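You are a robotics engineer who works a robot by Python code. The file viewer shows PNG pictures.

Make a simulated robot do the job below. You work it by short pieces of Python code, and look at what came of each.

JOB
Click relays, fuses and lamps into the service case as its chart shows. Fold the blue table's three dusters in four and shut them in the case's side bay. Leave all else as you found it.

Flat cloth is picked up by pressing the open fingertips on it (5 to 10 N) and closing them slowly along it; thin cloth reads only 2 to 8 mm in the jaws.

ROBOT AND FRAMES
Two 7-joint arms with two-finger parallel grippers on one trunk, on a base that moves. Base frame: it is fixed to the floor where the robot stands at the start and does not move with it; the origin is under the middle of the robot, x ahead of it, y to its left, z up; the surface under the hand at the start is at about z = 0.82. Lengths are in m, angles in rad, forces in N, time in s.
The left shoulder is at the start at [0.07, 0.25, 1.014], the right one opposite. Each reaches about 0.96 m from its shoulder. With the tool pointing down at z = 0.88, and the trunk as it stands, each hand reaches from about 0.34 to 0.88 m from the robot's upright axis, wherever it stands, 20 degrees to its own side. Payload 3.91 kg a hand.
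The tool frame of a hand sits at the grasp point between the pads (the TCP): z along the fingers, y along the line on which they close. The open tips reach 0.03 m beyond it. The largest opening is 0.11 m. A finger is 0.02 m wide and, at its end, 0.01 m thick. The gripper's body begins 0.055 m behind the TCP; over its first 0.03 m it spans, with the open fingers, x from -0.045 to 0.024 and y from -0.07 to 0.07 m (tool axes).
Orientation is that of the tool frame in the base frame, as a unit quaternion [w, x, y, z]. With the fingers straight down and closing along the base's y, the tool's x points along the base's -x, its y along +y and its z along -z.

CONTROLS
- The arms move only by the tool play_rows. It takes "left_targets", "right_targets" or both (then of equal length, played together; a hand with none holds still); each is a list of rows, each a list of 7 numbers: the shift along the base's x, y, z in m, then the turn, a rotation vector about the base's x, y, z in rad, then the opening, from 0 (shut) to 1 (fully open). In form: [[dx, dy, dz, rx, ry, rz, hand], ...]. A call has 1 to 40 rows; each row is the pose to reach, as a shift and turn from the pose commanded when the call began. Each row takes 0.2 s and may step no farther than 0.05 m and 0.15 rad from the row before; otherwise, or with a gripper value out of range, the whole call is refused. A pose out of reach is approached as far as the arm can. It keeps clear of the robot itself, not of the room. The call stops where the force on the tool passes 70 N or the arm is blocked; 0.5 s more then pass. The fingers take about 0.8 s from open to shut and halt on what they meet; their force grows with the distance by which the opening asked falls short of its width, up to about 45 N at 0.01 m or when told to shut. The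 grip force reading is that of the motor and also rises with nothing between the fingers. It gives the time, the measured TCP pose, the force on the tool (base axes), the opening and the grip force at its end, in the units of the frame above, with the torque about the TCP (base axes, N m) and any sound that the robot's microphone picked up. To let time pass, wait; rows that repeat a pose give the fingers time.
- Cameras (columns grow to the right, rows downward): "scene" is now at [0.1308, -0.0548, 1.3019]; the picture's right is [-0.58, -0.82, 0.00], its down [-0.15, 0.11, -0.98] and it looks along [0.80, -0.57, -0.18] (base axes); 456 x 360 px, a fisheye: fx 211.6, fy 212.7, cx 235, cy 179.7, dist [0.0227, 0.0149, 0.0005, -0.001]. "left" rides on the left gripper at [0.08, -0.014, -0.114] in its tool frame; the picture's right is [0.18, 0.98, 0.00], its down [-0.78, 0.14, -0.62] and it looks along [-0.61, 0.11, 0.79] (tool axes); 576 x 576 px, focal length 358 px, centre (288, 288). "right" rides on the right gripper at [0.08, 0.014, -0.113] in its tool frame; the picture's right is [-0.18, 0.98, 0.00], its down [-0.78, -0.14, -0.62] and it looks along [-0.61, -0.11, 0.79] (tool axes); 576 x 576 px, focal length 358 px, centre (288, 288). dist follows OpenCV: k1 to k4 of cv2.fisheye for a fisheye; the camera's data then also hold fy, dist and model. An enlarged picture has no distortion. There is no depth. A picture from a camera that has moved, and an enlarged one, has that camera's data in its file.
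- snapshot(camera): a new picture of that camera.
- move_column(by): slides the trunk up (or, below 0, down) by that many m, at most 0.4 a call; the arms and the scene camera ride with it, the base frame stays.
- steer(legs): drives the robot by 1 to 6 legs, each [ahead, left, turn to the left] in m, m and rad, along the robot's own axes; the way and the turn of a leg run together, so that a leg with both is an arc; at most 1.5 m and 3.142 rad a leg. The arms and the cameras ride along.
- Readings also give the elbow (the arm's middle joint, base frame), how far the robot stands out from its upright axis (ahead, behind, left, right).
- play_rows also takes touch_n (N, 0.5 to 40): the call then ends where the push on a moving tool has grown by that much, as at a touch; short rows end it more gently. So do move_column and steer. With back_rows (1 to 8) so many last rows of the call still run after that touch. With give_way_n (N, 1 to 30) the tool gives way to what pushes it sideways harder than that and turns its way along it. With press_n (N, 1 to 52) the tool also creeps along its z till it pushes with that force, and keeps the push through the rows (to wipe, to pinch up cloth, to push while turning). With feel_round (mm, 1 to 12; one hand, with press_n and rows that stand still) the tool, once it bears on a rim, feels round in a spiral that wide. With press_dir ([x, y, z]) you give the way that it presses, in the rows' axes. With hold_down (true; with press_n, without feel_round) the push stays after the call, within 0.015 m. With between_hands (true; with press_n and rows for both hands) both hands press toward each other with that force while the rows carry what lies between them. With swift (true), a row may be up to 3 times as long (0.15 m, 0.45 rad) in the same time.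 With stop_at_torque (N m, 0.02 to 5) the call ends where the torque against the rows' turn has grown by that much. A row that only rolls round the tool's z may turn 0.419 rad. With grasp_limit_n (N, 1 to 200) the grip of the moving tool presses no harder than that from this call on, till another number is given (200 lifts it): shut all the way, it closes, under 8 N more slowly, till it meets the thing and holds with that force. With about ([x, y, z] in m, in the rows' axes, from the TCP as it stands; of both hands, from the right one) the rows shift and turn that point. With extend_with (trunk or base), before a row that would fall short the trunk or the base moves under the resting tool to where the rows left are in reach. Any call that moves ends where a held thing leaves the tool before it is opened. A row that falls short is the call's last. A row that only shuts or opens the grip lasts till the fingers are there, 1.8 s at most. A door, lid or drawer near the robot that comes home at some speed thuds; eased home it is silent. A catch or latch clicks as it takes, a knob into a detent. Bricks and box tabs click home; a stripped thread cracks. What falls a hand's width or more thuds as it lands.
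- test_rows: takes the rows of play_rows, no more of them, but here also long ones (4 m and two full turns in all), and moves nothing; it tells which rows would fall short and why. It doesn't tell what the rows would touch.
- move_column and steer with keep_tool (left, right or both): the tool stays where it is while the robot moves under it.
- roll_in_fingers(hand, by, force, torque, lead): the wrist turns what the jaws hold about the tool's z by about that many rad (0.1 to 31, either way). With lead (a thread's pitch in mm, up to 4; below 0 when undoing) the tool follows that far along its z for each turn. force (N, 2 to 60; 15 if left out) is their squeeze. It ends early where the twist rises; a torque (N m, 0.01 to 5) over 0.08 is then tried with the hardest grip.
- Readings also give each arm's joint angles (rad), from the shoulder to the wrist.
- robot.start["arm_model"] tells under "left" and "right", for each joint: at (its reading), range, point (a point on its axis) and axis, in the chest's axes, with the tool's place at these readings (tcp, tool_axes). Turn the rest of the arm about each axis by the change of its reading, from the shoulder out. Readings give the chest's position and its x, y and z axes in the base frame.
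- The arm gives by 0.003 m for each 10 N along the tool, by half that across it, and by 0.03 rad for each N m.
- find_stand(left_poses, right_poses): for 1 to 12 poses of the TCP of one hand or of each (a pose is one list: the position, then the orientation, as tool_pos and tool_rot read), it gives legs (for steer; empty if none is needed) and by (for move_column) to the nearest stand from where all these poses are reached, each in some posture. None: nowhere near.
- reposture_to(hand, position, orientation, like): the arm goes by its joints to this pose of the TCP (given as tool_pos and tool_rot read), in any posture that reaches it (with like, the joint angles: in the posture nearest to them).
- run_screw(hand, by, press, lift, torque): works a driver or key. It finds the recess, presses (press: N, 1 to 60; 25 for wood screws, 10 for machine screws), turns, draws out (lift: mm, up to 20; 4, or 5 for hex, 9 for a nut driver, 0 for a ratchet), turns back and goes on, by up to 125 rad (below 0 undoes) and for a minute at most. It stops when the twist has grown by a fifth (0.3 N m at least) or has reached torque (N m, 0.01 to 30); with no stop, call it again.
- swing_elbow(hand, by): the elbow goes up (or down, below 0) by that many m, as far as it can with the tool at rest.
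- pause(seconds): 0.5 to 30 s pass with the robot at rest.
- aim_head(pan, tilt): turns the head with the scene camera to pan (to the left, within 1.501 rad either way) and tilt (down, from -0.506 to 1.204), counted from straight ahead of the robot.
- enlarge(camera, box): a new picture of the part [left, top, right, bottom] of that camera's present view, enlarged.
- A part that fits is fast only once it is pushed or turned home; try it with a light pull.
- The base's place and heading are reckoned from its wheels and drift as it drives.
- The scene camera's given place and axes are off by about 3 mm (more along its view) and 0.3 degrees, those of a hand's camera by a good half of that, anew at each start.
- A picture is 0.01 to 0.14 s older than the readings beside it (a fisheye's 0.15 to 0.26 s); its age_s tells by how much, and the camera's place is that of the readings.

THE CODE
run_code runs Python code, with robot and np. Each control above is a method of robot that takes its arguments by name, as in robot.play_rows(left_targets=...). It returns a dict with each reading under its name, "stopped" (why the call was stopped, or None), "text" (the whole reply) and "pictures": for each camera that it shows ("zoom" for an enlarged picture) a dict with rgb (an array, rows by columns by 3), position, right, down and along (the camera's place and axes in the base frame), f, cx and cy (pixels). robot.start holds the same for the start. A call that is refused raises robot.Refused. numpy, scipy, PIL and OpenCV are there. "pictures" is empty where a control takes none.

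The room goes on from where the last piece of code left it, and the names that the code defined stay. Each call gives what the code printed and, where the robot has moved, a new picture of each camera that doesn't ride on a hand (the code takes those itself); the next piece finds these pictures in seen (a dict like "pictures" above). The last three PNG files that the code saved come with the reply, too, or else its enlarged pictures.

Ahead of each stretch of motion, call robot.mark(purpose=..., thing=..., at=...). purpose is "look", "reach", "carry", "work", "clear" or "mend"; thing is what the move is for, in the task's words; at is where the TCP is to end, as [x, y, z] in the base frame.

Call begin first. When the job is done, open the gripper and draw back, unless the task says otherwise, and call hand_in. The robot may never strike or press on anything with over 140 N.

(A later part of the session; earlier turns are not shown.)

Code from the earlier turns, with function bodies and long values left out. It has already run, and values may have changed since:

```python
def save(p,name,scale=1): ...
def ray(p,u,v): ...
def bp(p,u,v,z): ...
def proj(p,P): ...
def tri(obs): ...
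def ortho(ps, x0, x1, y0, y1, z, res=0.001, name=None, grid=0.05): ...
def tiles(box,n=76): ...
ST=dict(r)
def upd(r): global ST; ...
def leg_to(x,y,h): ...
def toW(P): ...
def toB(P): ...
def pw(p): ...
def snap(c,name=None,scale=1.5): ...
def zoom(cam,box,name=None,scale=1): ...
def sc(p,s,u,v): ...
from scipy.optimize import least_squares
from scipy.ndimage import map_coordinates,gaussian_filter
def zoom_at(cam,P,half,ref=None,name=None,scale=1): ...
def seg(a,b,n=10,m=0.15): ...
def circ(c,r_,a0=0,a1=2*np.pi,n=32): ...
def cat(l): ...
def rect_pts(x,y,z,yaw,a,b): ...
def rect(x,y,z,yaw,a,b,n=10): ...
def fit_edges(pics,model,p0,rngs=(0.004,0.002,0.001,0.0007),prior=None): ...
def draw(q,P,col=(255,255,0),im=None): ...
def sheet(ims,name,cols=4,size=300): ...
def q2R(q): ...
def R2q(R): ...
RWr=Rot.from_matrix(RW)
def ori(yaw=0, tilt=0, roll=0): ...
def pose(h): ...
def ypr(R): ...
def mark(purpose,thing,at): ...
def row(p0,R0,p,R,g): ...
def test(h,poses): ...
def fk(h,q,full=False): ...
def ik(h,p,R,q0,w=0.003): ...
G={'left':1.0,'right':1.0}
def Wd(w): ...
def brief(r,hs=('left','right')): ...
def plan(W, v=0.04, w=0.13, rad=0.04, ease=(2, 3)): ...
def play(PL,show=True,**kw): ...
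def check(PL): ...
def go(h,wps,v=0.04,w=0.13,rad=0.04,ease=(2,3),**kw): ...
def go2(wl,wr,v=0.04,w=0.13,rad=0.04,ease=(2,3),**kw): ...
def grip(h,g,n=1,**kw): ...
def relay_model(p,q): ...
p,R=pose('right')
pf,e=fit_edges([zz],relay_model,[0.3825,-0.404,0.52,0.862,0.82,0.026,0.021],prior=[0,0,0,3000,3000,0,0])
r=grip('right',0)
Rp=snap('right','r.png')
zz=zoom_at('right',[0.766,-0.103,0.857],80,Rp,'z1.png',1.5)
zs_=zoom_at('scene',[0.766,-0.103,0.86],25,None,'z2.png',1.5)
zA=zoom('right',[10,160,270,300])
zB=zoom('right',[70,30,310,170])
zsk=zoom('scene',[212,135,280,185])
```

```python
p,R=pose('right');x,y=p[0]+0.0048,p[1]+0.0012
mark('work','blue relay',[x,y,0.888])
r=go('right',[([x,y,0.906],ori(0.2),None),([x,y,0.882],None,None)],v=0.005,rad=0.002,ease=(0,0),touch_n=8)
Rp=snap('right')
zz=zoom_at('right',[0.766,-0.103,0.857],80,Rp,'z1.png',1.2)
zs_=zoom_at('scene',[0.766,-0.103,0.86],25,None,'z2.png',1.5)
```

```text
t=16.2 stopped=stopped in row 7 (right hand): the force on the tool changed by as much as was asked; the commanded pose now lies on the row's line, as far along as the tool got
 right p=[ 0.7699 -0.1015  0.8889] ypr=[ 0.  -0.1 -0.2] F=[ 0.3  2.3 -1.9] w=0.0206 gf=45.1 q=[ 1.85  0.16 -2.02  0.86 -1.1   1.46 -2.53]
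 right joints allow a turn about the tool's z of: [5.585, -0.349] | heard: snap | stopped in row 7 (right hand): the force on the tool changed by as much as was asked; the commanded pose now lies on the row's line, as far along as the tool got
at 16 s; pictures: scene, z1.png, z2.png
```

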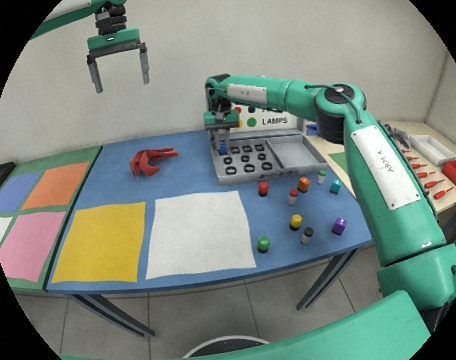

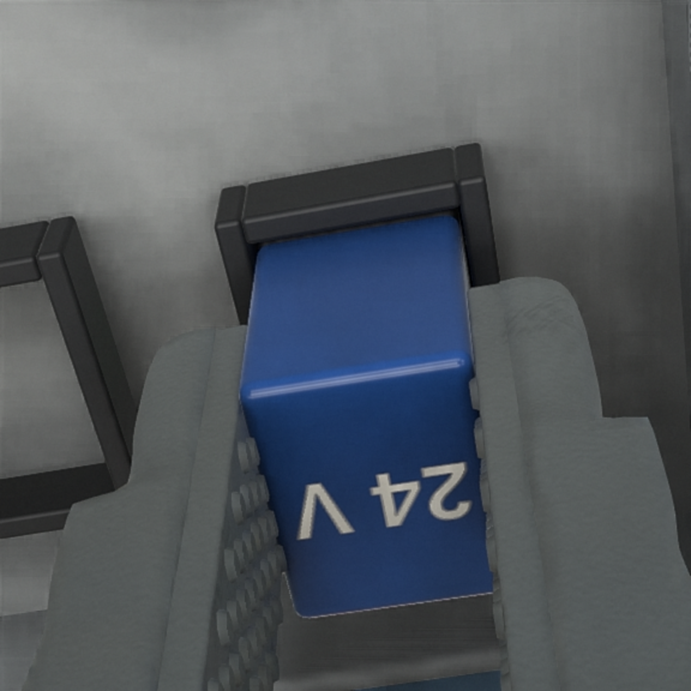

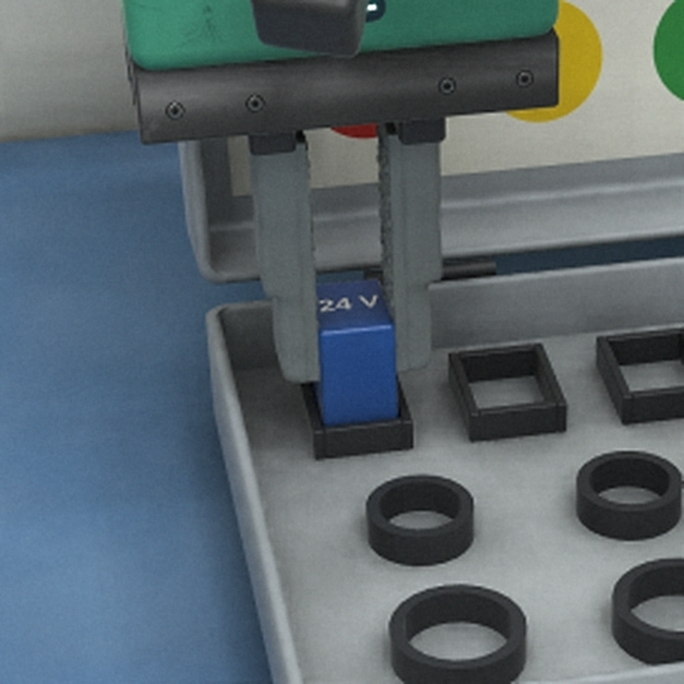

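```python
def tug(h='right',d=0.001):
    r=upd(robot.play_rows(**{h+'_targets':[[0,0,d,0,0,0,0]]}));brief(r,[h]);return r
r=tug(d=0.0008)
```

```text
t=16.6 stopped=None
 right p=[ 0.7699 -0.1015  0.8889] ypr=[-0.1 -0.2 -0.1] F=[ 1.4  1.3 -3.8] w=0.0206 gf=45.1 q=[ 1.85  0.16 -2.02  0.86 -1.1   1.46 -2.53]
 right joints allow a turn about the tool's z of: [5.585, -0.349]
at 17 s; pictures: scene
```

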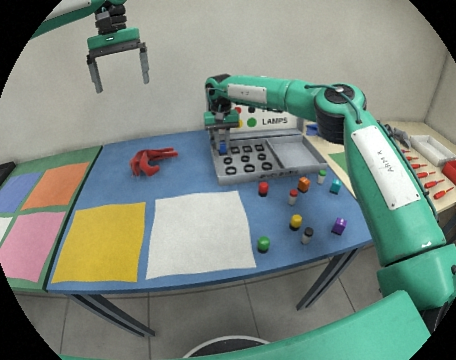

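```python
def release_to(thing,nxt,x,y,yaw,wopen=0.033,wnext=0.045,zt=0.945):
    p,R=pose('right')
    mark('clear',thing,[p[0],p[1],0.93])
    r=upd(robot.play_rows(right_targets=[[0,0,0,0,0,0,Wd(wopen)]]));G['right']=Wd(wopen)
    mark('reach',nxt,[x,y,0.872])
    return go('right',[([p[0],p[1],zt],None,None),([x+0.01,y,zt],ori(yaw),Wd(wnext)),([x,y,0.92],None,None)],rad=0.025)
def relay_model(p,q):
    # silhouette only: far and side top edges, near foot edge
    x,y,yaw=p;P=rect_pts(x,y,0.8617,yaw,0.0270,0.0214);B=rect_pts(x,y,0.8203,yaw,0.0275,0.0218)
    return cat([seg(P[0],P[1]),seg(P[1],P[2]),seg(P[3],P[0]),seg(B[2],B[3])])
def see_relay(x,y,yaw):
    Rp=snap('right');zz=zoom_at('right',[x,y,0.85],70,Rp)
    pf,e=fit_edges([zz],relay_model,[x,y,np.radians(yaw)],rngs=(0.005,0.003,0.0015,0.001))
    print('relay',pf[:2],np.degrees(pf[2]),e)
    sheet([Rp['rgb'],draw(zz,relay_model(pf,zz)[0])],'z1.png',2,576)
    return pf[0],pf[1],np.degrees(pf[2])
release_to('blue relay','orange relay',0.5455,-0.315,23)
tg=see_relay(0.5455,-0.315,23)
```

```text
t=20.8 stopped=None
 right p=[ 0.5454 -0.3149  0.9197] ypr=[23.1  0.1 -0.4] F=[ 0.2 -0.1 -0.1] w=0.0448 gf=0.0 q=[ 2.17  0.96 -2.08  1.88 -1.27  1.47 -2.72]
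 right joints allow a turn about the tool's z of: [5.76, -0.175]
relay [-0.1462 -0.6265] 24.587646924388515 0.0
at 21 s; pictures: scene, z1.png
```

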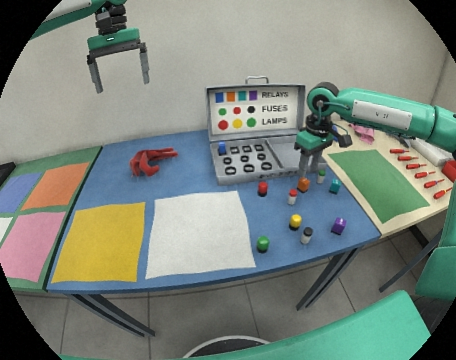

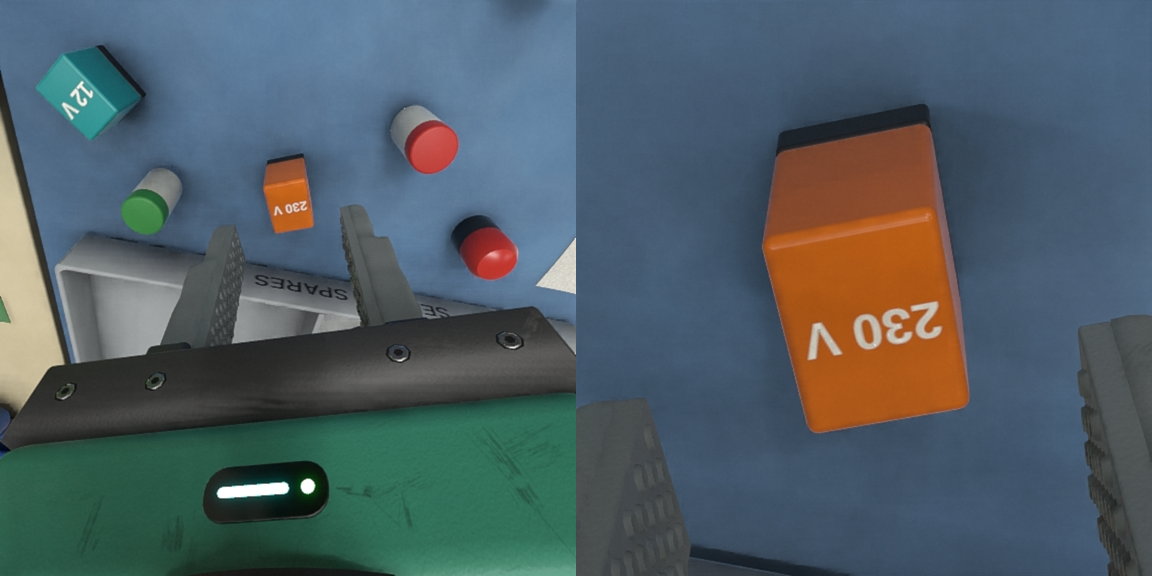

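```python
def fit_edges(pics,model,p0,rngs=(0.004,0.002,0.001,0.0007),scale=None):
    p=np.array(p0,float);ims=[gaussian_filter(np.asarray(q['rgb'],float),(1.2,1.2,0)) for q in pics]
    scale=np.full(len(p),0.001) if scale is None else np.array(scale)
    for rg in rngs:
        obs=[]
        for q,im in zip(pics,ims):
            P,T=model(p,q);uv=proj(q,P);tv=proj(q,P+1e-4*T)-uv;tv/=np.linalg.norm(tv,axis=1)[:,None];nv=np.stack([-tv[:,1],tv[:,0]],1)
            k=max(2,rg*q['f']/np.linalg.norm(P.mean(0)-q['position']));s=np.arange(-k-1,k+1.01,0.5)
            pts=uv[:,None]+s[None,:,None]*nv[:,None]
            val=np.stack([map_coordinates(im[...,c],[pts[...,1],pts[...,0]],order=1,mode='nearest') for c in range(3)],-1)
            g=np.linalg.norm(val[:,2:]-val[:,:-2],axis=-1)*np.exp(-0.5*(s[1:-1]/k)**2);j=g.argmax(1)
            w=np.clip(g.max(1)/4,0,1)*((uv>2).all(1)&(uv<im.shape[0]-3).all(1))
            obs.append((q,uv+s[1:-1][j][:,None]*nv,nv,w*np.linalg.norm(P.mean(0)-q['position'])/q['f']*1000))
        def res(d):
            return np.concatenate([((proj(q,model(p+d*scale,q)[0])-t)*nv).sum(1)*w for q,t,nv,w in obs]+[0.02*d])
        so=least_squares(res,np.zeros(len(p)),bounds=(-6,6),loss='soft_l1',f_scale=max(0.1,rg*100),diff_step=None);p=p+so.x*scale
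    return p,float(np.percentile(np.abs(so.fun),75))
def see_relay(x,y,yaw):
    Rp=snap('right');zz=zoom_at('right',[x,y,0.85],70,Rp)
    pf,e=fit_edges([zz],relay_model,[x,y,np.radians(yaw)],rngs=(0.004,0.002,0.001,0.0006),scale=[.001,.001,.02])
    print('relay',pf[:2],np.degrees(pf[2]),e)
    sheet([Rp['rgb'],draw(zz,relay_model(pf,zz)[0],(255,255,0))],'z1.png',2,576)
    return pf[0],pf[1],np.degrees(pf[2])
tg=see_relay(0.5455,-0.315,23)
```

```text
relay [ 0.546  -0.3145] 24.38110446352702 0.3178272409614369
at 21 s; pictures: z1.png
```

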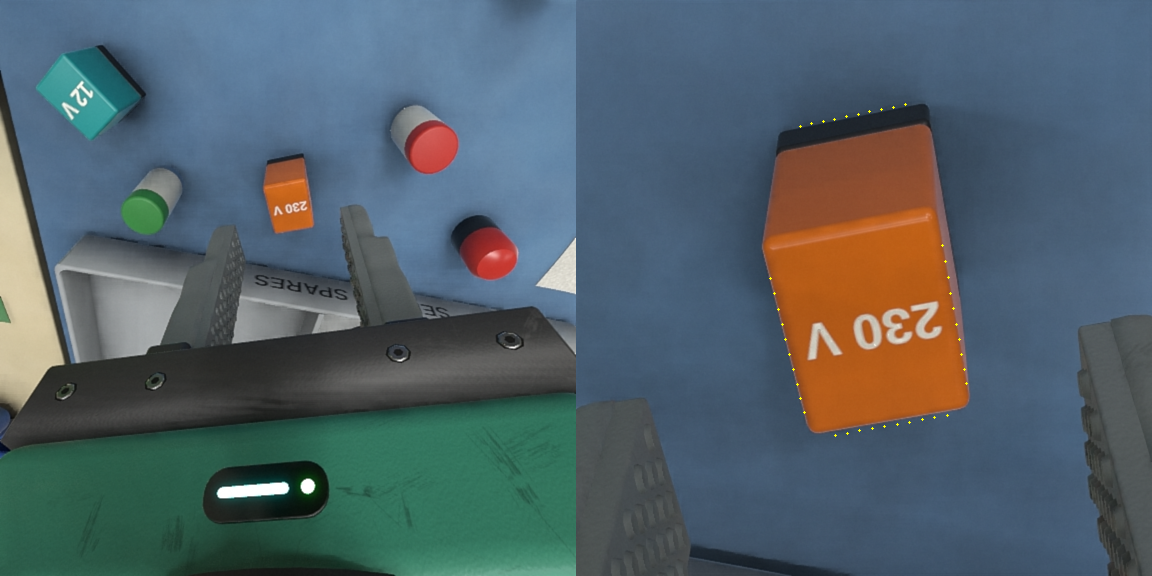

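```python
def pick(thing,x,y,yaw,z=0.872,wlo=0.016,whi=0.025,wpre=0.04):
    R=ori(yaw);p=np.array([x,y,z])-0.0007*R.apply([0,1,0])
    mark('reach',thing,p)
    go('right',[([p[0],p[1],0.903],R,Wd(wpre)),(p,None,None)],v=0.025,rad=0.01,show=False)
    r=grip('right',0)
    assert wlo<r['right_width']<whi
def carry(thing,x,y,z=0.915,zt=0.948,yaw=0.2):
    p,R=pose('right');mark('carry',thing,[x,y,0.889])
    return go('right',[([p[0],p[1],zt],None,None),([x-0.008,y,zt],ori(yaw),None),([x,y,z],None,None)],rad=0.035)
def hoverpics(x,y):
    global Rp,zz,zs_,zw
    Rp=snap('right');zz=zoom_at('right',[x,y,0.857],80,Rp);zs_=zoom_at('scene',[x,y,0.86],25);zw=zoom_at('right',[x-0.02,y,0.85],170,Rp)
pick('orange relay',*tg)
carry('orange relay',0.770,-0.147)
hoverpics(0.770,-0.147)
sheet([zw['rgb'],zz['rgb']],'z1.png',2,576)
ortho([zw,zz],0.69,0.80,-0.26,-0.08,0.846,0.0002,'o.png',grid=0.01)
```

```text
t=22.6 stopped=None
 right p=[ 0.5464 -0.3154  0.8721] ypr=[24.5 -0.1  0.4] F=[ 0.1 -0.2  0.3] w=0.0206 gf=45.0 q=[ 2.1   0.96 -2.11  1.9  -1.32  1.39 -2.74]
 right joints allow a turn about the tool's z of: [5.76, -0.175]
t=26.0 stopped=None
 right p=[ 0.7698 -0.1469  0.9148] ypr=[ 0.5  0.1 -0.1] F=[ 0.  -0.1 -0.4] w=0.0206 gf=45.3 q=[ 1.89  0.24 -2.01  0.9  -1.11  1.49 -2.58]
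 right joints allow a turn about the tool's z of: [5.76, -0.349]
at 26 s; pictures: scene, z1.png, o.png
```

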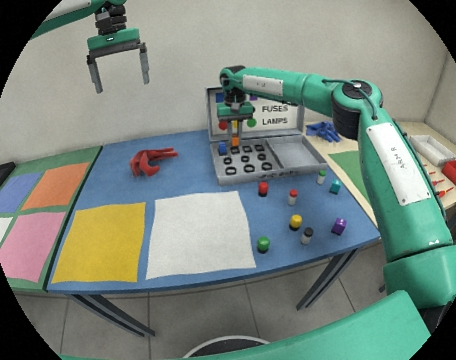

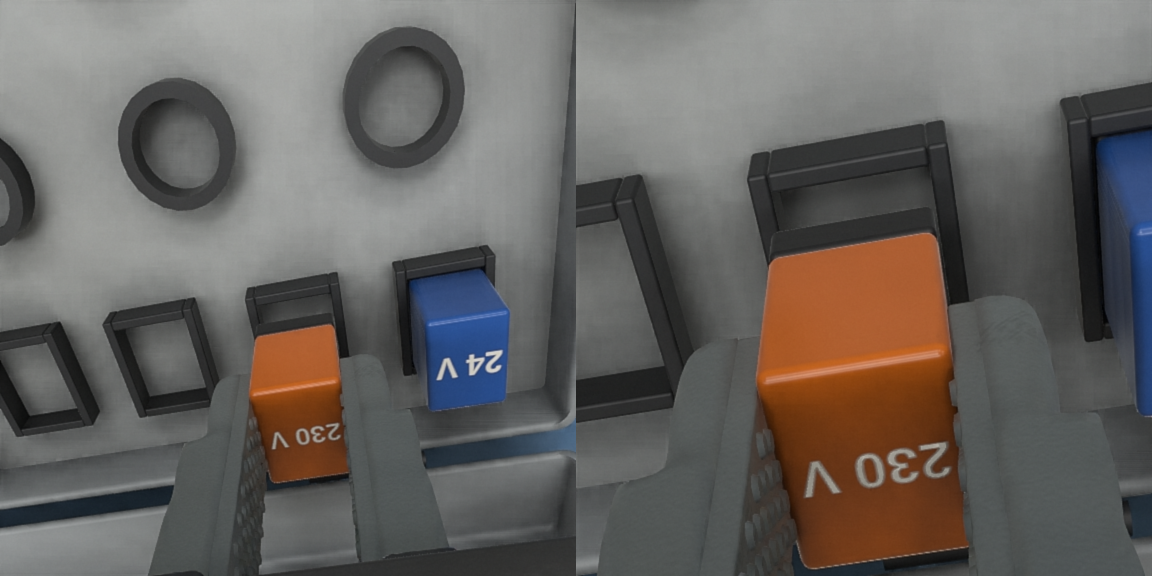

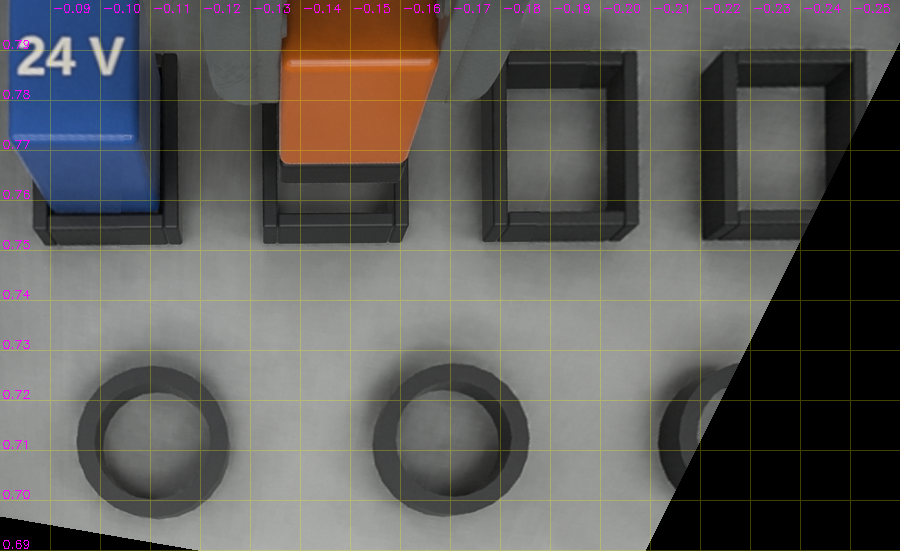

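```python
def seat(thing,dx,dy,yaw=0.2,zend=0.882,zc=0.906,fn=8):
    p,R=pose('right');x,y=p[0]+dx,p[1]+dy
    mark('work',thing,[x,y,zend+0.007])
    r=go('right',[([x,y,zc],ori(yaw),None),([x,y,zend],None,None)],v=0.005,rad=0.002,ease=(0,0),touch_n=fn)
    if 'snap' not in r['text'] and 'click' not in r['text']: print('NO SNAP');return False
    fz=r['right_wrist_force'][2]
    r=tug(d=float(np.clip((4+fz)*0.00035,0.0005,0.004)))
    ok=r['right_wrist_force'][2]<-2.0;print('holds',ok);return ok
ok=seat('orange relay',0.0013,-0.0004)
if ok:
    p,R=pose('right')
    print(check(plan({'right':[([p[0],p[1],0.945],None,None),([0.39,-0.342,0.945],ori(-136),None),([0.377,-0.342,0.872],None,None)]})))
```

```text
t=28.1 stopped=stopped in row 7 (right hand): the force on the tool changed by as much as was asked; the commanded pose now lies on the row's line, as far along as the tool got
 right p=[ 0.7711 -0.1477  0.8896] ypr=[-0.1 -0.   0.1] F=[ 0.  -1.2 -1.6] w=0.0206 gf=45.0 q=[ 1.85  0.25 -2.01  0.91 -1.13  1.46 -2.56]
 right joints allow a turn about the tool's z of: [5.76, -0.349] | heard: snap | stopped in row 7 (right hand): the force on the tool changed by as much as was asked; the commanded pose now lies on the row's line, as far along as the tool got
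t=28.4 stopped=None
 right p=[ 0.7711 -0.1477  0.8896] ypr=[-0.1 -0.   0.1] F=[ 0.2 -1.2 -1.8] w=0.0206 gf=44.6 q=[ 1.85  0.25 -2.01  0.91 -1.13  1.46 -2.56]
 right joints allow a turn about the tool's z of: [5.76, -0.349]
holds False
at 28 s; pictures: scene
```

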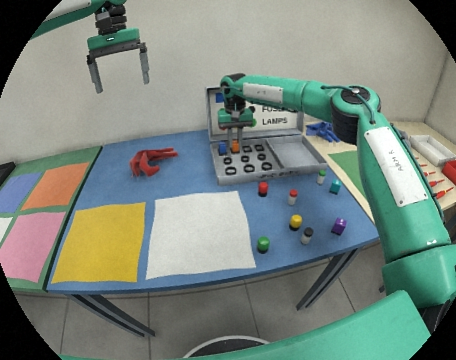

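```python
r=tug(d=0.0012)
p,R=pose('right')
print(check(plan({'right':[([p[0],p[1],0.945],None,None),([0.39,-0.342,0.945],ori(-136),None),([0.377,-0.342,0.872],None,None)]})))
```

```text
t=28.8 stopped=None
 right p=[ 0.7711 -0.1477  0.8896] ypr=[-0.1 -0.   0.1] F=[ 1.3 -1.8 -4. ] w=0.0206 gf=44.9 q=[ 1.86  0.25 -2.01  0.92 -1.13  1.46 -2.56]
 right joints allow a turn about the tool's z of: [5.76, -0.349]
every row is in reach
at 29 s; pictures: scene
```

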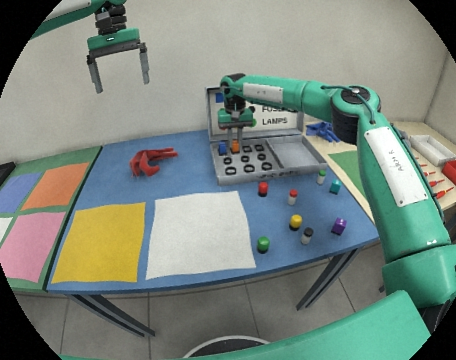

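```python
release_to('orange relay','purple relay',0.376,-0.342,-136)
tg=see_relay(0.376,-0.342,-136)
```

```text
t=35.7 stopped=None
 right p=[ 0.3758 -0.3415  0.9215] ypr=[-135.5   -0.3   -0.2] F=[-0.  -0.2  0.2] w=0.0448 gf=0.1 q=[ 2.42  1.33 -2.15  2.36 -1.27  1.61  0.2 ]
 right joints allow a turn about the tool's z of: [2.793, -3.142]
relay [ 0.3795 -0.3447] -133.8240421697853 0.4224777140948907
at 36 s; pictures: scene, z1.png
```

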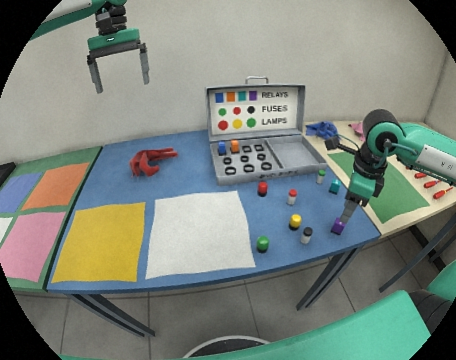

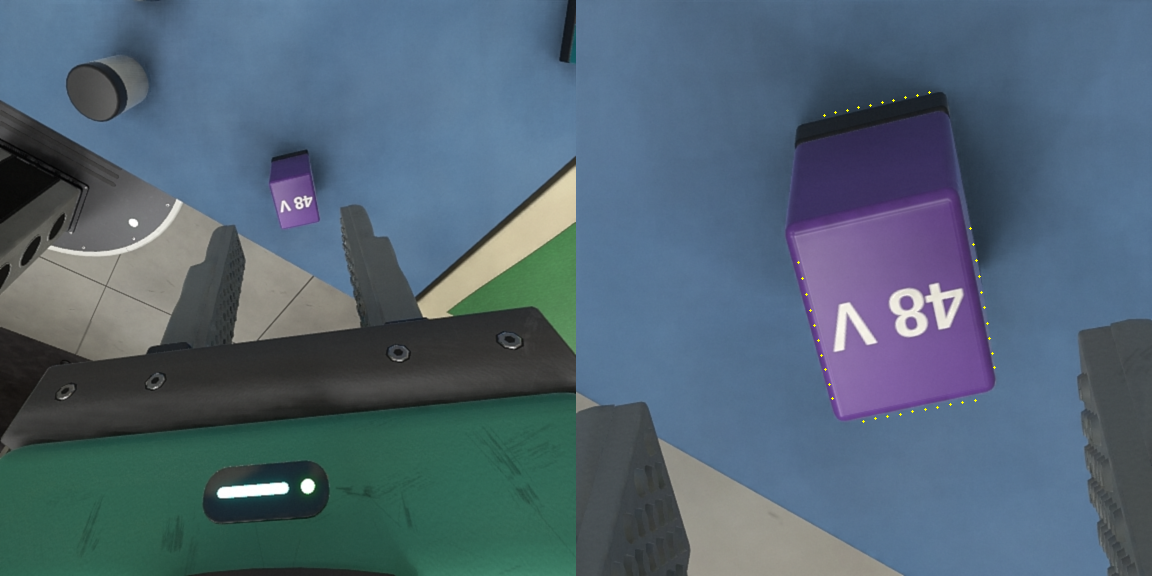

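```python
pick('purple relay',*tg)
carry('purple relay',0.7716,-0.2395)
hoverpics(0.7716,-0.2395)
def sock_model(p,q):
    x,y=p;z=0.846
    return cat([seg([x-0.015,y-0.011,z],[x-0.015,y+0.011,z]),seg([x-0.0175,y-0.0145,z],[x-0.005,y-0.0145,z]),seg([x-0.0175,y+0.0145,z],[x-0.005,y+0.0145,z])])
def foot_model(p,q):
    x,y=p;z=pose('right')[0][2]-0.052
    return cat([seg([x-0.0137,y-0.010,z],[x-0.0137,y+0.010,z]),seg([x-0.0135,y-0.0107,z+0.009],[x-0.0135,y-0.0107,z+0.021]),seg([x-0.0135,y+0.0107,z+0.009],[x-0.0135,y+0.0107,z+0.021])])
def relay_off():
    p,R=pose('right')
    s,e1=fit_edges([zz],sock_model,p[:2]+[0.001,0.0005],rngs=(0.002,0.001,0.0006));f,e2=fit_edges([zz],foot_model,p[:2]+[0.001,0.0005],rngs=(0.002,0.001,0.0006))
    print('sock',s,e1,'foot',f,e2,'d',s-f)
    sheet([draw(zz,foot_model(f,zz)[0],(0,255,0),draw(zz,sock_model(s,zz)[0])),zs_['rgb']],'z1.png',2,576);return s-f
d=relay_off()
```

```text
t=37.6 stopped=None
 right p=[ 0.3794 -0.3445  0.8722] ypr=[-134.2    0.2   -0.2] F=[-0.1 -0.3  0. ] w=0.0206 gf=44.3 q=[ 2.26  1.35 -2.15  2.38 -1.4   1.54  0.18]
 right joints allow a turn about the tool's z of: [2.793, -3.142]
t=42.7 stopped=None
 right p=[ 0.7713 -0.2387  0.9152] ypr=[0.5 0.3 0.3] F=[ 0.1 -0.1 -0.3] w=0.0206 gf=44.9 q=[ 1.82  0.42 -1.83  0.94 -1.3   1.57 -2.66]
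 right joints allow a turn about the tool's z of: [5.76, -0.349]
sock [ 0.7706 -0.2386] 0.14980061158370733 foot [ 0.7743 -0.2373] 0.05080389299025808 d [-0.0037 -0.0012]
at 43 s; pictures: scene, z1.png
```

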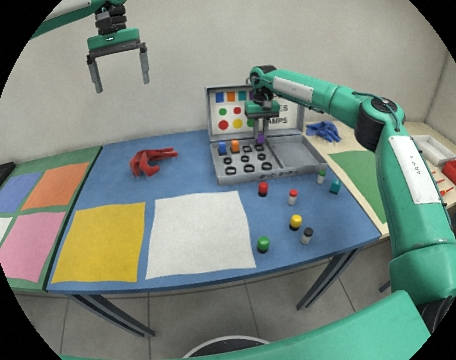

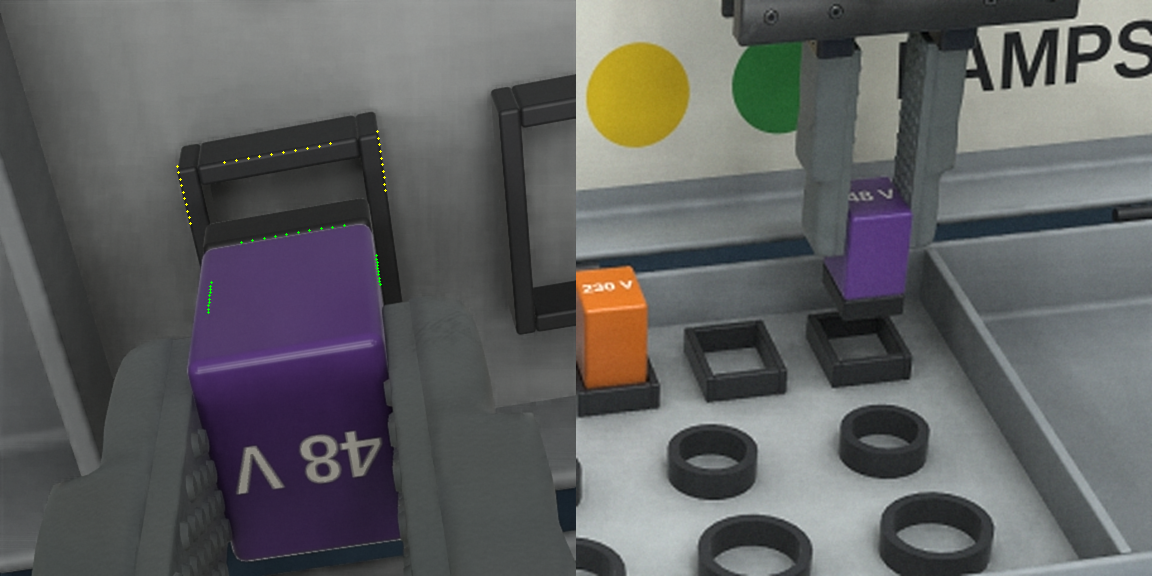

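```python
def relay_d(f1,f2,s1,s2):
    zf=pose('right')[0][2]-0.052
    f=(bp(zz,*f1,zf)+bp(zz,*f2,zf))/2;s=(bp(zz,*s1,0.846)+bp(zz,*s2,0.846))/2
    d=s[:2]+[0.001,0]-f[:2];print(f,s,d);return d
def seat(thing,dx,dy,yaw=0.2,zend=0.882,zc=0.906,fn=8):
    p,R=pose('right');x,y=p[0]+dx,p[1]+dy
    mark('work',thing,[x,y,zend+0.007])
    r=go('right',[([x,y,zc],ori(yaw),None),([x,y,zend],None,None)],v=0.005,rad=0.002,ease=(0,0),touch_n=fn)
    if 'snap' not in r['text'] and 'click' not in r['text']: print('NO SNAP');return False
    fz=r['right_wrist_force'][2]
    r=tug(d=float(np.clip((4+fz)*0.0004,0.0015,0.004)))
    ok=r['right_wrist_force'][2]<-2.0;print('holds',ok);return ok
d=relay_d((205,224),(366,199),(203,183),(359,157))
assert np.abs(d).max()<0.0025
ok=seat('purple relay',*d)
q=np.array(ST['right_joint angles']);qf=q.copy();qf[4]+=np.pi;qf[5]*=-1;qf[6]+=np.pi
qt,e=ik('right',[0.517,-0.415,0.96],ori(50),np.array([2.2,1.15,-2.05,1.9,1.85,-1.6,0.0]));print(qt,e)
```

```text
[ 0.7575 -0.2377  0.8632] [ 0.7582 -0.2385  0.846 ] [ 0.0017 -0.0008]
t=44.6 stopped=stopped in row 7 (right hand): the force on the tool changed by as much as was asked; the commanded pose now lies on the row's line, as far along as the tool got
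 right p=[ 0.7736 -0.2394  0.8907] ypr=[-0.1 -0.5 -0.1] F=[0.2 0.1 0.5] w=0.0206 gf=44.5 q=[ 1.78  0.41 -1.84  0.93 -1.31  1.55 -2.65]
 right joints allow a turn about the tool's z of: [5.76, -0.349] | stopped in row 7 (right hand): the force on the tool changed by as much as was asked; the commanded pose now lies on the row's line, as far along as the tool got
NO SNAP
[ 2.2327  1.1795 -2.0269  1.8488  1.8453 -1.6617 -0.2486] 1.4624948838937846e-05
at 45 s; pictures: scene
```

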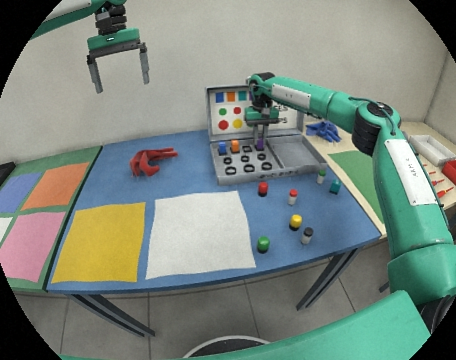

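```python
r=upd(robot.play_rows(right_targets=[[0,0,-0.002,0,0,0,0],[0,0,-0.004,0,0,0,0],[0,0,-0.006,0,0,0,0]],touch_n=14));brief(r,['right'])
fz=r['right_wrist_force'][2]
if 'snap' in r['text']: r=tug(d=float(np.clip((4+fz)*0.0004,0.0015,0.008)))
```

```text
t=45.6 stopped=None
 right p=[ 0.7735 -0.2394  0.8895] ypr=[-0.1 -0.2  0.1] F=[-1.6 -0.3  9.6] w=0.0206 gf=45.0 q=[ 1.78  0.41 -1.84  0.93 -1.31  1.55 -2.65]
 right joints allow a turn about the tool's z of: [5.76, -0.349] | heard: snap
t=46.1 stopped=None
 right p=[ 0.7735 -0.2394  0.8895] ypr=[-0.1 -0.4  0.1] F=[-2.2 -0.3  0.8] w=0.0206 gf=44.6 q=[ 1.78  0.41 -1.84  0.93 -1.31  1.55 -2.65]
 right joints allow a turn about the tool's z of: [5.76, -0.349]
at 46 s; pictures: scene
```

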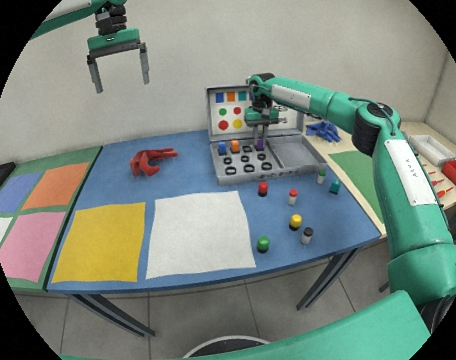

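```python
r=tug(d=0.0025)
q0,e=ik('right',[0.58,-0.37,0.98],ori(10),np.array([2.1,1.0,-2.0,1.7,-1.27,1.5,-2.7]));print(q0,e)
for t in np.linspace(0,1,9):
    p,R,J=fk('right',q0+(qt-q0)*t,True);print(round(t,2),p,R.apply([0,0,1]),p+R.apply([0.08,0.014,-0.113]))
```

```text
t=46.5 stopped=None
 right p=[ 0.7735 -0.2394  0.8895] ypr=[-0.1 -0.4  0.1] F=[-2.8 -0.4 -4.7] w=0.0206 gf=45.1 q=[ 1.78  0.42 -1.84  0.94 -1.31  1.55 -2.65]
 right joints allow a turn about the tool's z of: [5.76, -0.349]
[ 2.1722  0.9751 -1.9922  1.669  -1.2398  1.6281 -2.6844] 6.850099854690071e-06
0.0 [ 0.58 -0.37  0.98] [ 0.  0. -1.] [ 0.4988 -0.3701  1.093 ]
0.12 [ 0.5936 -0.2769  1.0075] [ 0.1107  0.5245 -0.8442] [ 0.5048 -0.3092  1.1096]
0.25 [ 0.6193 -0.2238  1.0772] [ 0.2859  0.8379 -0.465 ] [ 0.5299 -0.2768  1.1698]
0.38 [ 0.6609 -0.2306  1.1471] [ 0.5454  0.8339 -0.0843] [ 0.5751 -0.3016  1.2306]
0.5 [ 0.7048 -0.2864  1.1742] [0.8177 0.5711 0.072 ] [ 0.6206 -0.3724  1.244 ]
0.62 [ 0.7258 -0.3572  1.141 ] [ 0.9698  0.2273 -0.0887] [ 0.6355 -0.4472  1.1967]
0.75 [ 0.7012 -0.4079  1.0658] [ 0.8825 -0.0126 -0.4702] [ 0.6018 -0.4877  1.1218]
0.88 [ 0.6258 -0.4233  0.9915] [ 0.5278 -0.0676 -0.8467] [ 0.5305 -0.4868  1.0707]
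1.0 [ 0.5173 -0.4151  0.9596] [-0.0003  0.0001 -1.    ] [ 0.4552 -0.4674  1.0726]
at 47 s; pictures: scene
```

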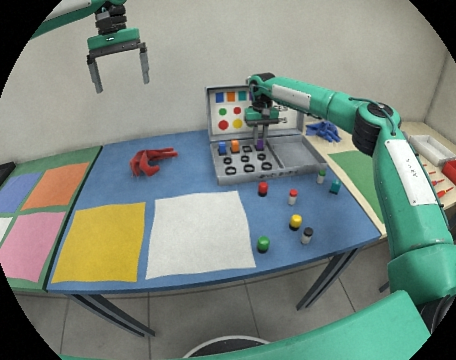

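```python
p,R=pose('right')
mark('clear','purple relay',[p[0],p[1],0.93])
upd(robot.play_rows(right_targets=[[0,0,0,0,0,0,Wd(0.033)]]));G['right']=Wd(0.033)
mark('reach','teal relay',[0.517,-0.415,0.872])
go('right',[([p[0],p[1],0.95],None,None),([0.58,-0.35,0.99],ori(10),Wd(0.045))],rad=0.03,ease=(2,1))
qt,e=ik('right',[0.517,-0.415,0.945],ori(50),qt)
try:
    r=upd(robot.reposture_to(hand='right',position=toB([0.517,-0.415,0.945]).tolist(),orientation=R2q(RWr*ori(50)),like=qt.tolist()));brief(r,['right'])
    tg=see_relay(0.517,-0.415,50)
except robot.Refused as e: print('refused',e)
```

```text
t=50.4 stopped=None
 right p=[ 0.5805 -0.3513  0.9925] ypr=[10.3  0.  -0.3] F=[ 0.2  0.1 -0.2] w=0.0437 gf=0.2 q=[ 2.06  0.96 -1.8   1.68 -1.29  1.72 -2.62]
 right joints allow a turn about the tool's z of: [5.76, -0.349]
t=55.5 stopped=None
 right p=[ 0.517  -0.4147  0.9452] ypr=[50.   0.1  0.1] F=[ 0.1 -0.1 -0.4] w=0.0437 gf=0.0 q=[ 2.26  1.18 -2.08  1.87  1.84 -1.62 -0.24]
relay [ 0.5185 -0.4145] 49.547826253152685 0.06933434094814675
at 56 s; pictures: scene, z1.png
```

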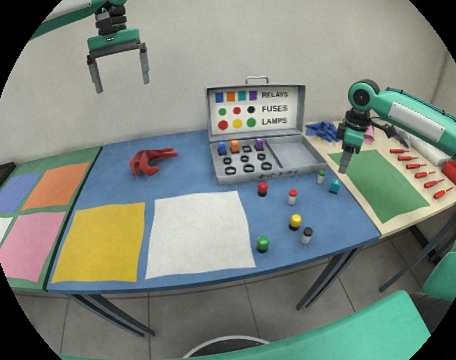

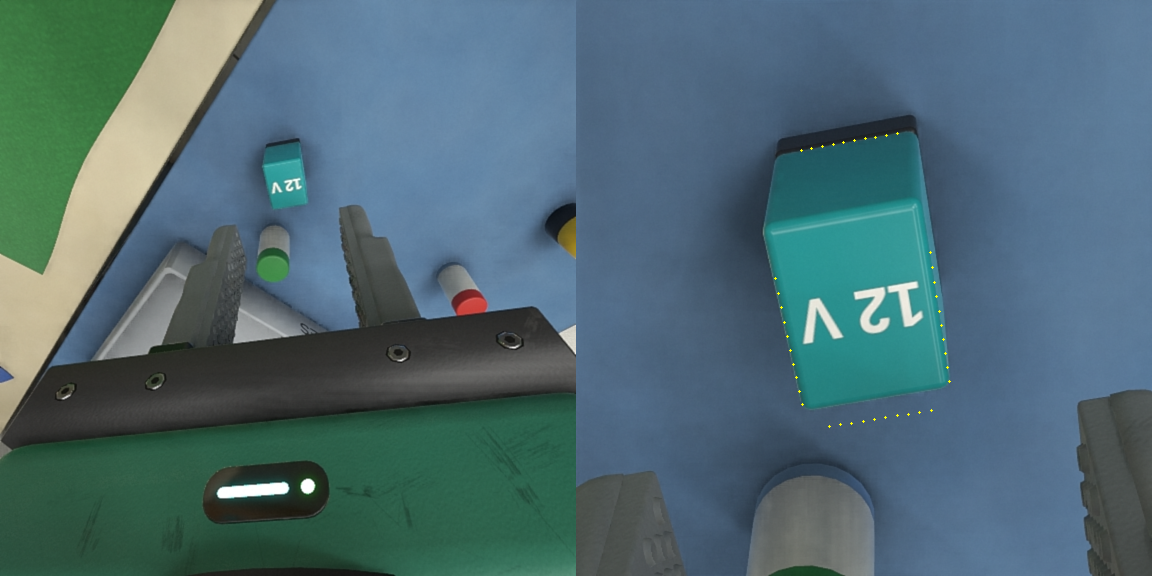

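```python
tg=see_relay(0.5165,-0.4168,49.5)
assert abs(tg[0]-0.5165)<0.001
pick('teal relay',*tg)
carry('teal relay',0.7715,-0.193,z=0.917)
hoverpics(0.7715,-0.193)
sheet([zz['rgb'],zs_['rgb']],'z2.png',2,576)
```

```text
relay [ 0.5167 -0.4165] 49.01982005831293 0.47724801983096393
t=57.9 stopped=None
 right p=[ 0.5178 -0.4177  0.8718] ypr=[49.1 -0.2  0.3] F=[ 0.3 -0.2  0. ] w=0.0208 gf=44.9 q=[ 2.15  1.2  -2.14  1.91  1.75 -1.49 -0.22]
 right joints allow a turn about the tool's z of: [3.142, -2.793]
t=61.0 stopped=None
 right p=[ 0.7717 -0.1922  0.9171] ypr=[ 0.  -0.1 -0.4] F=[-0.2 -0.2 -0.3] w=0.0208 gf=45.0 q=[ 1.9   0.31 -2.04  0.92  2.04 -1.49  0.51]
 right joints allow a turn about the tool's z of: [2.618, -3.491]
at 61 s; pictures: scene, z1.png, z2.png
```

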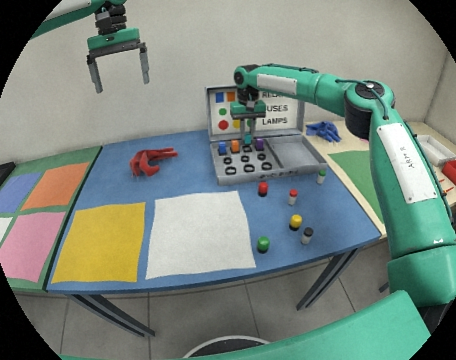

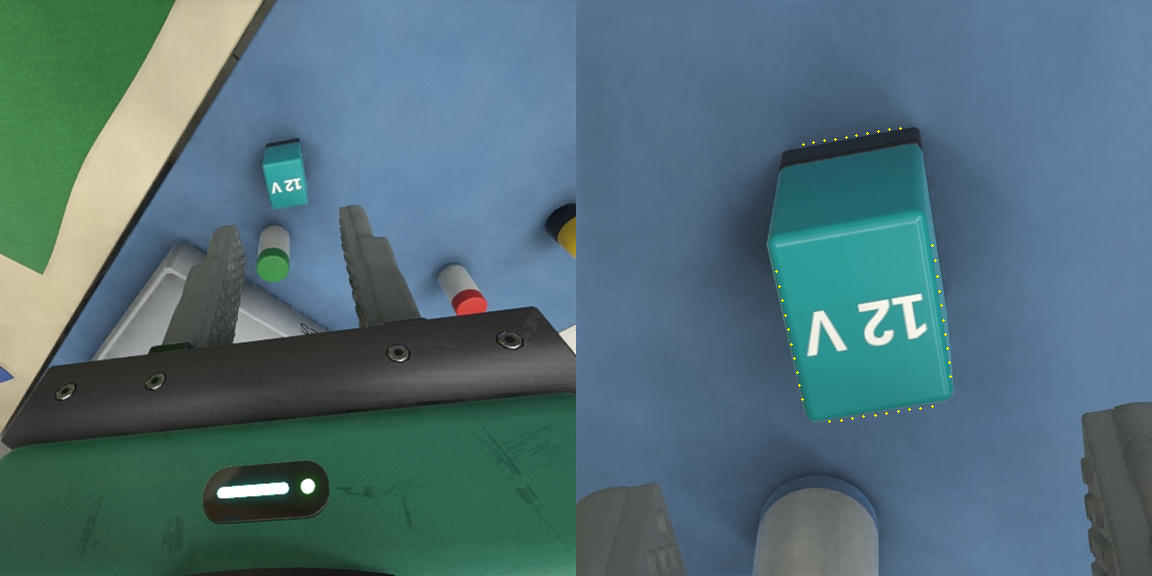

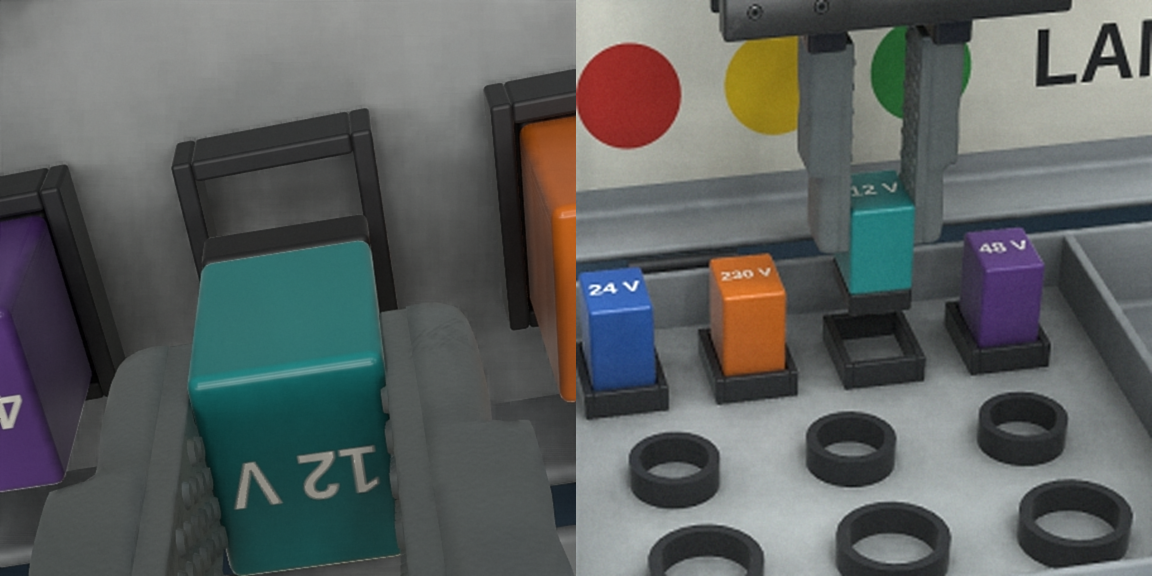

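```python
d=relay_d((205,240),(365,215),(197,181),(353,152))
assert np.abs(d).max()<0.003
ok=seat('teal relay',*d,fn=12,zend=0.880)
```

```text
[ 0.7589 -0.1914  0.8651] [ 0.7573 -0.1928  0.846 ] [-0.0006 -0.0014]
t=63.2 stopped=stopped in row 8 (right hand): the force on the tool changed by as much as was asked; the commanded pose now lies on the row's line, as far along as the tool got
 right p=[ 0.7714 -0.1937  0.8892] ypr=[-0.1 -0.   0.1] F=[-0.8 -0.9  0.7] w=0.0208 gf=45.2 q=[ 1.88  0.32 -2.06  0.94  2.03 -1.44  0.52]
 right joints allow a turn about the tool's z of: [2.618, -3.491] | heard: snap | stopped in row 8 (right hand): the force on the tool changed by as much as was asked; the commanded pose now lies on the row's line, as far along as the tool got
t=63.6 stopped=None
 right p=[ 0.7714 -0.1937  0.8892] ypr=[-0.1 -0.   0.1] F=[ 1.2 -1.1 -1.1] w=0.0206 gf=44.7 q=[ 1.88  0.32 -2.06  0.94  2.03 -1.44  0.52]
 right joints allow a turn about the tool's z of: [2.618, -3.491]
holds False
at 64 s; pictures: scene
```

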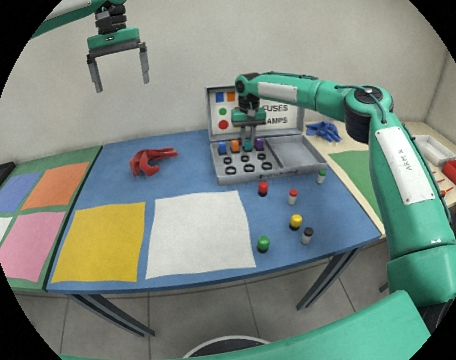

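```python
r=tug(d=0.0018)
def cyl_top(P0,r_,q,name='z1.png'):
    pass
def see_cyl(x,y,zt,r0):
    global zz
    Rp=snap('right');zz=zoom_at('right',[x,y,0.85],70,Rp)
    ortho(zz,x-0.04,x+0.025,y-0.0325,y+0.0325,zt,0.065/576,'o.png',grid=0.005)
    sheet([Rp['rgb'],zz['rgb']],'z1.png',2,576)
if r['right_wrist_force'][2]<-2:
    release_to('teal relay','green fuse',0.5645,-0.388,0,wopen=0.031)
    see_cyl(0.5645,-0.388,0.866,0.0105)
```

```text
t=64.0 stopped=None
 right p=[ 0.7714 -0.1937  0.8892] ypr=[-0.1 -0.   0.1] F=[ 1.7 -0.7 -5.8] w=0.0206 gf=45.0 q=[ 1.88  0.32 -2.05  0.95  2.03 -1.44  0.52]
 right joints allow a turn about the tool's z of: [2.618, -3.491]
t=68.5 stopped=None
 right p=[ 0.5646 -0.3889  0.923 ] ypr=[-0.2 -0.   0.2] F=[ 0.2 -0.3  0.4] w=0.0457 gf=0.0 q=[ 2.22  1.03 -2.16  1.76  1.87 -1.5   0.63]
 right joints allow a turn about the tool's z of: [2.443, -3.665]
at 68 s; pictures: scene, o.png, z1.png
```

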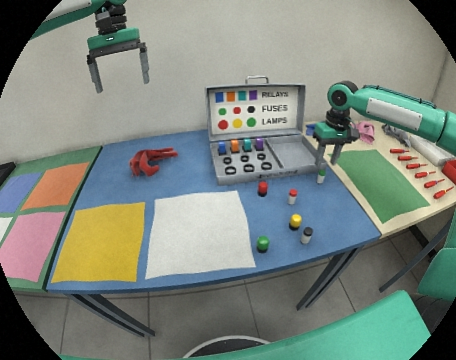

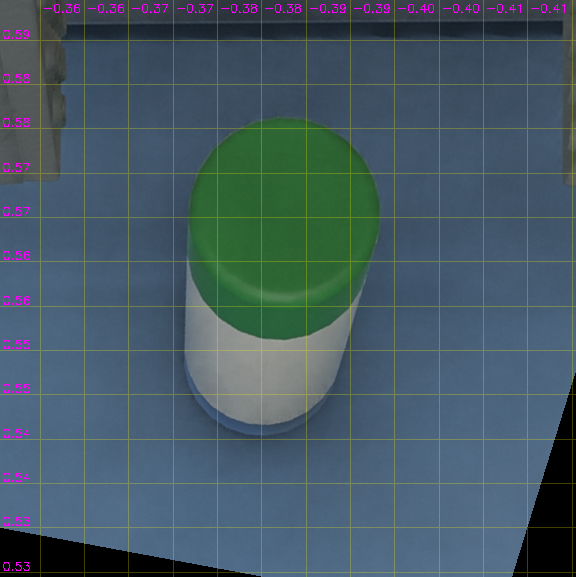

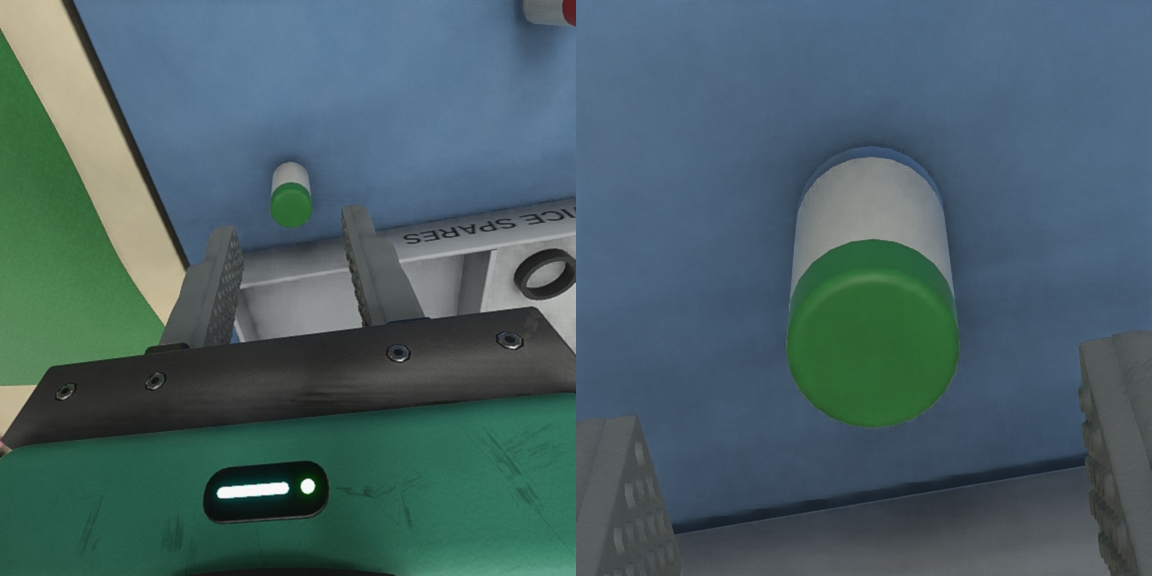

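```python
def cyl_model(r_,zt,zb):
    def m(p,q):
        x,y=p;a=np.arctan2(y-q['position'][1],x-q['position'][0]);dd=np.hypot(y-q['position'][1],x-q['position'][0]);b=np.arccos(-r_/dd)
        l=[circ([x,y,zt],r_,a-1.5,a+1.55,20)]
        for s in(-1,1):
            e=np.array([x+r_*np.cos(a+s*b),y+r_*np.sin(a+s*b)]);l.append(seg([*e,zb+0.008],[*e,zt-0.002],10))
        return cat(l)
    return m
def see_cyl(x,y,zt=0.8652,r0=0.0108):
    global zz
    Rp=snap('right');zz=zoom_at('right',[x,y,0.85],70,Rp);m=cyl_model(r0,zt,0.82)
    pf,e=fit_edges([zz],m,[x,y],rngs=(0.005,0.003,0.0015,0.0008));print('cyl',pf,e)
    sheet([Rp['rgb'],draw(zz,m(pf,zz)[0])],'z1.png',2,576);return pf,e
pf,e=see_cyl(0.5658,-0.3877)
assert np.linalg.norm(pf-[0.5658,-0.3877])<0.001
pick('green fuse',*pf,0,z=0.875)
carry('green fuse',0.7115,-0.111,z=0.92,zt=0.952)
hoverpics(0.7115,-0.111)
sheet([zz['rgb'],zs_['rgb']],'z2.png',2,576)
```

```text
cyl [ 0.5658 -0.3876] 0.14055544360030303
t=71.0 stopped=None
 right p=[ 0.5661 -0.3872  0.875 ] ypr=[ 0.   0.1 -0.2] F=[ 0.1 -0.1  0. ] w=0.0203 gf=45.0 q=[ 2.1   1.05 -2.13  1.79  1.8  -1.44  0.65]
 right joints allow a turn about the tool's z of: [2.443, -3.665]
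t=74.7 stopped=None
 right p=[ 0.7115 -0.1114  0.9201] ypr=[ 0.   0.  -0.3] F=[-0.2  0.2 -0.3] w=0.0203 gf=45.0 q=[ 1.95  0.3  -1.98  1.18  2.   -1.45  0.78]
 right joints allow a turn about the tool's z of: [2.443, -3.84]
at 75 s; pictures: scene, z1.png, z2.png
```

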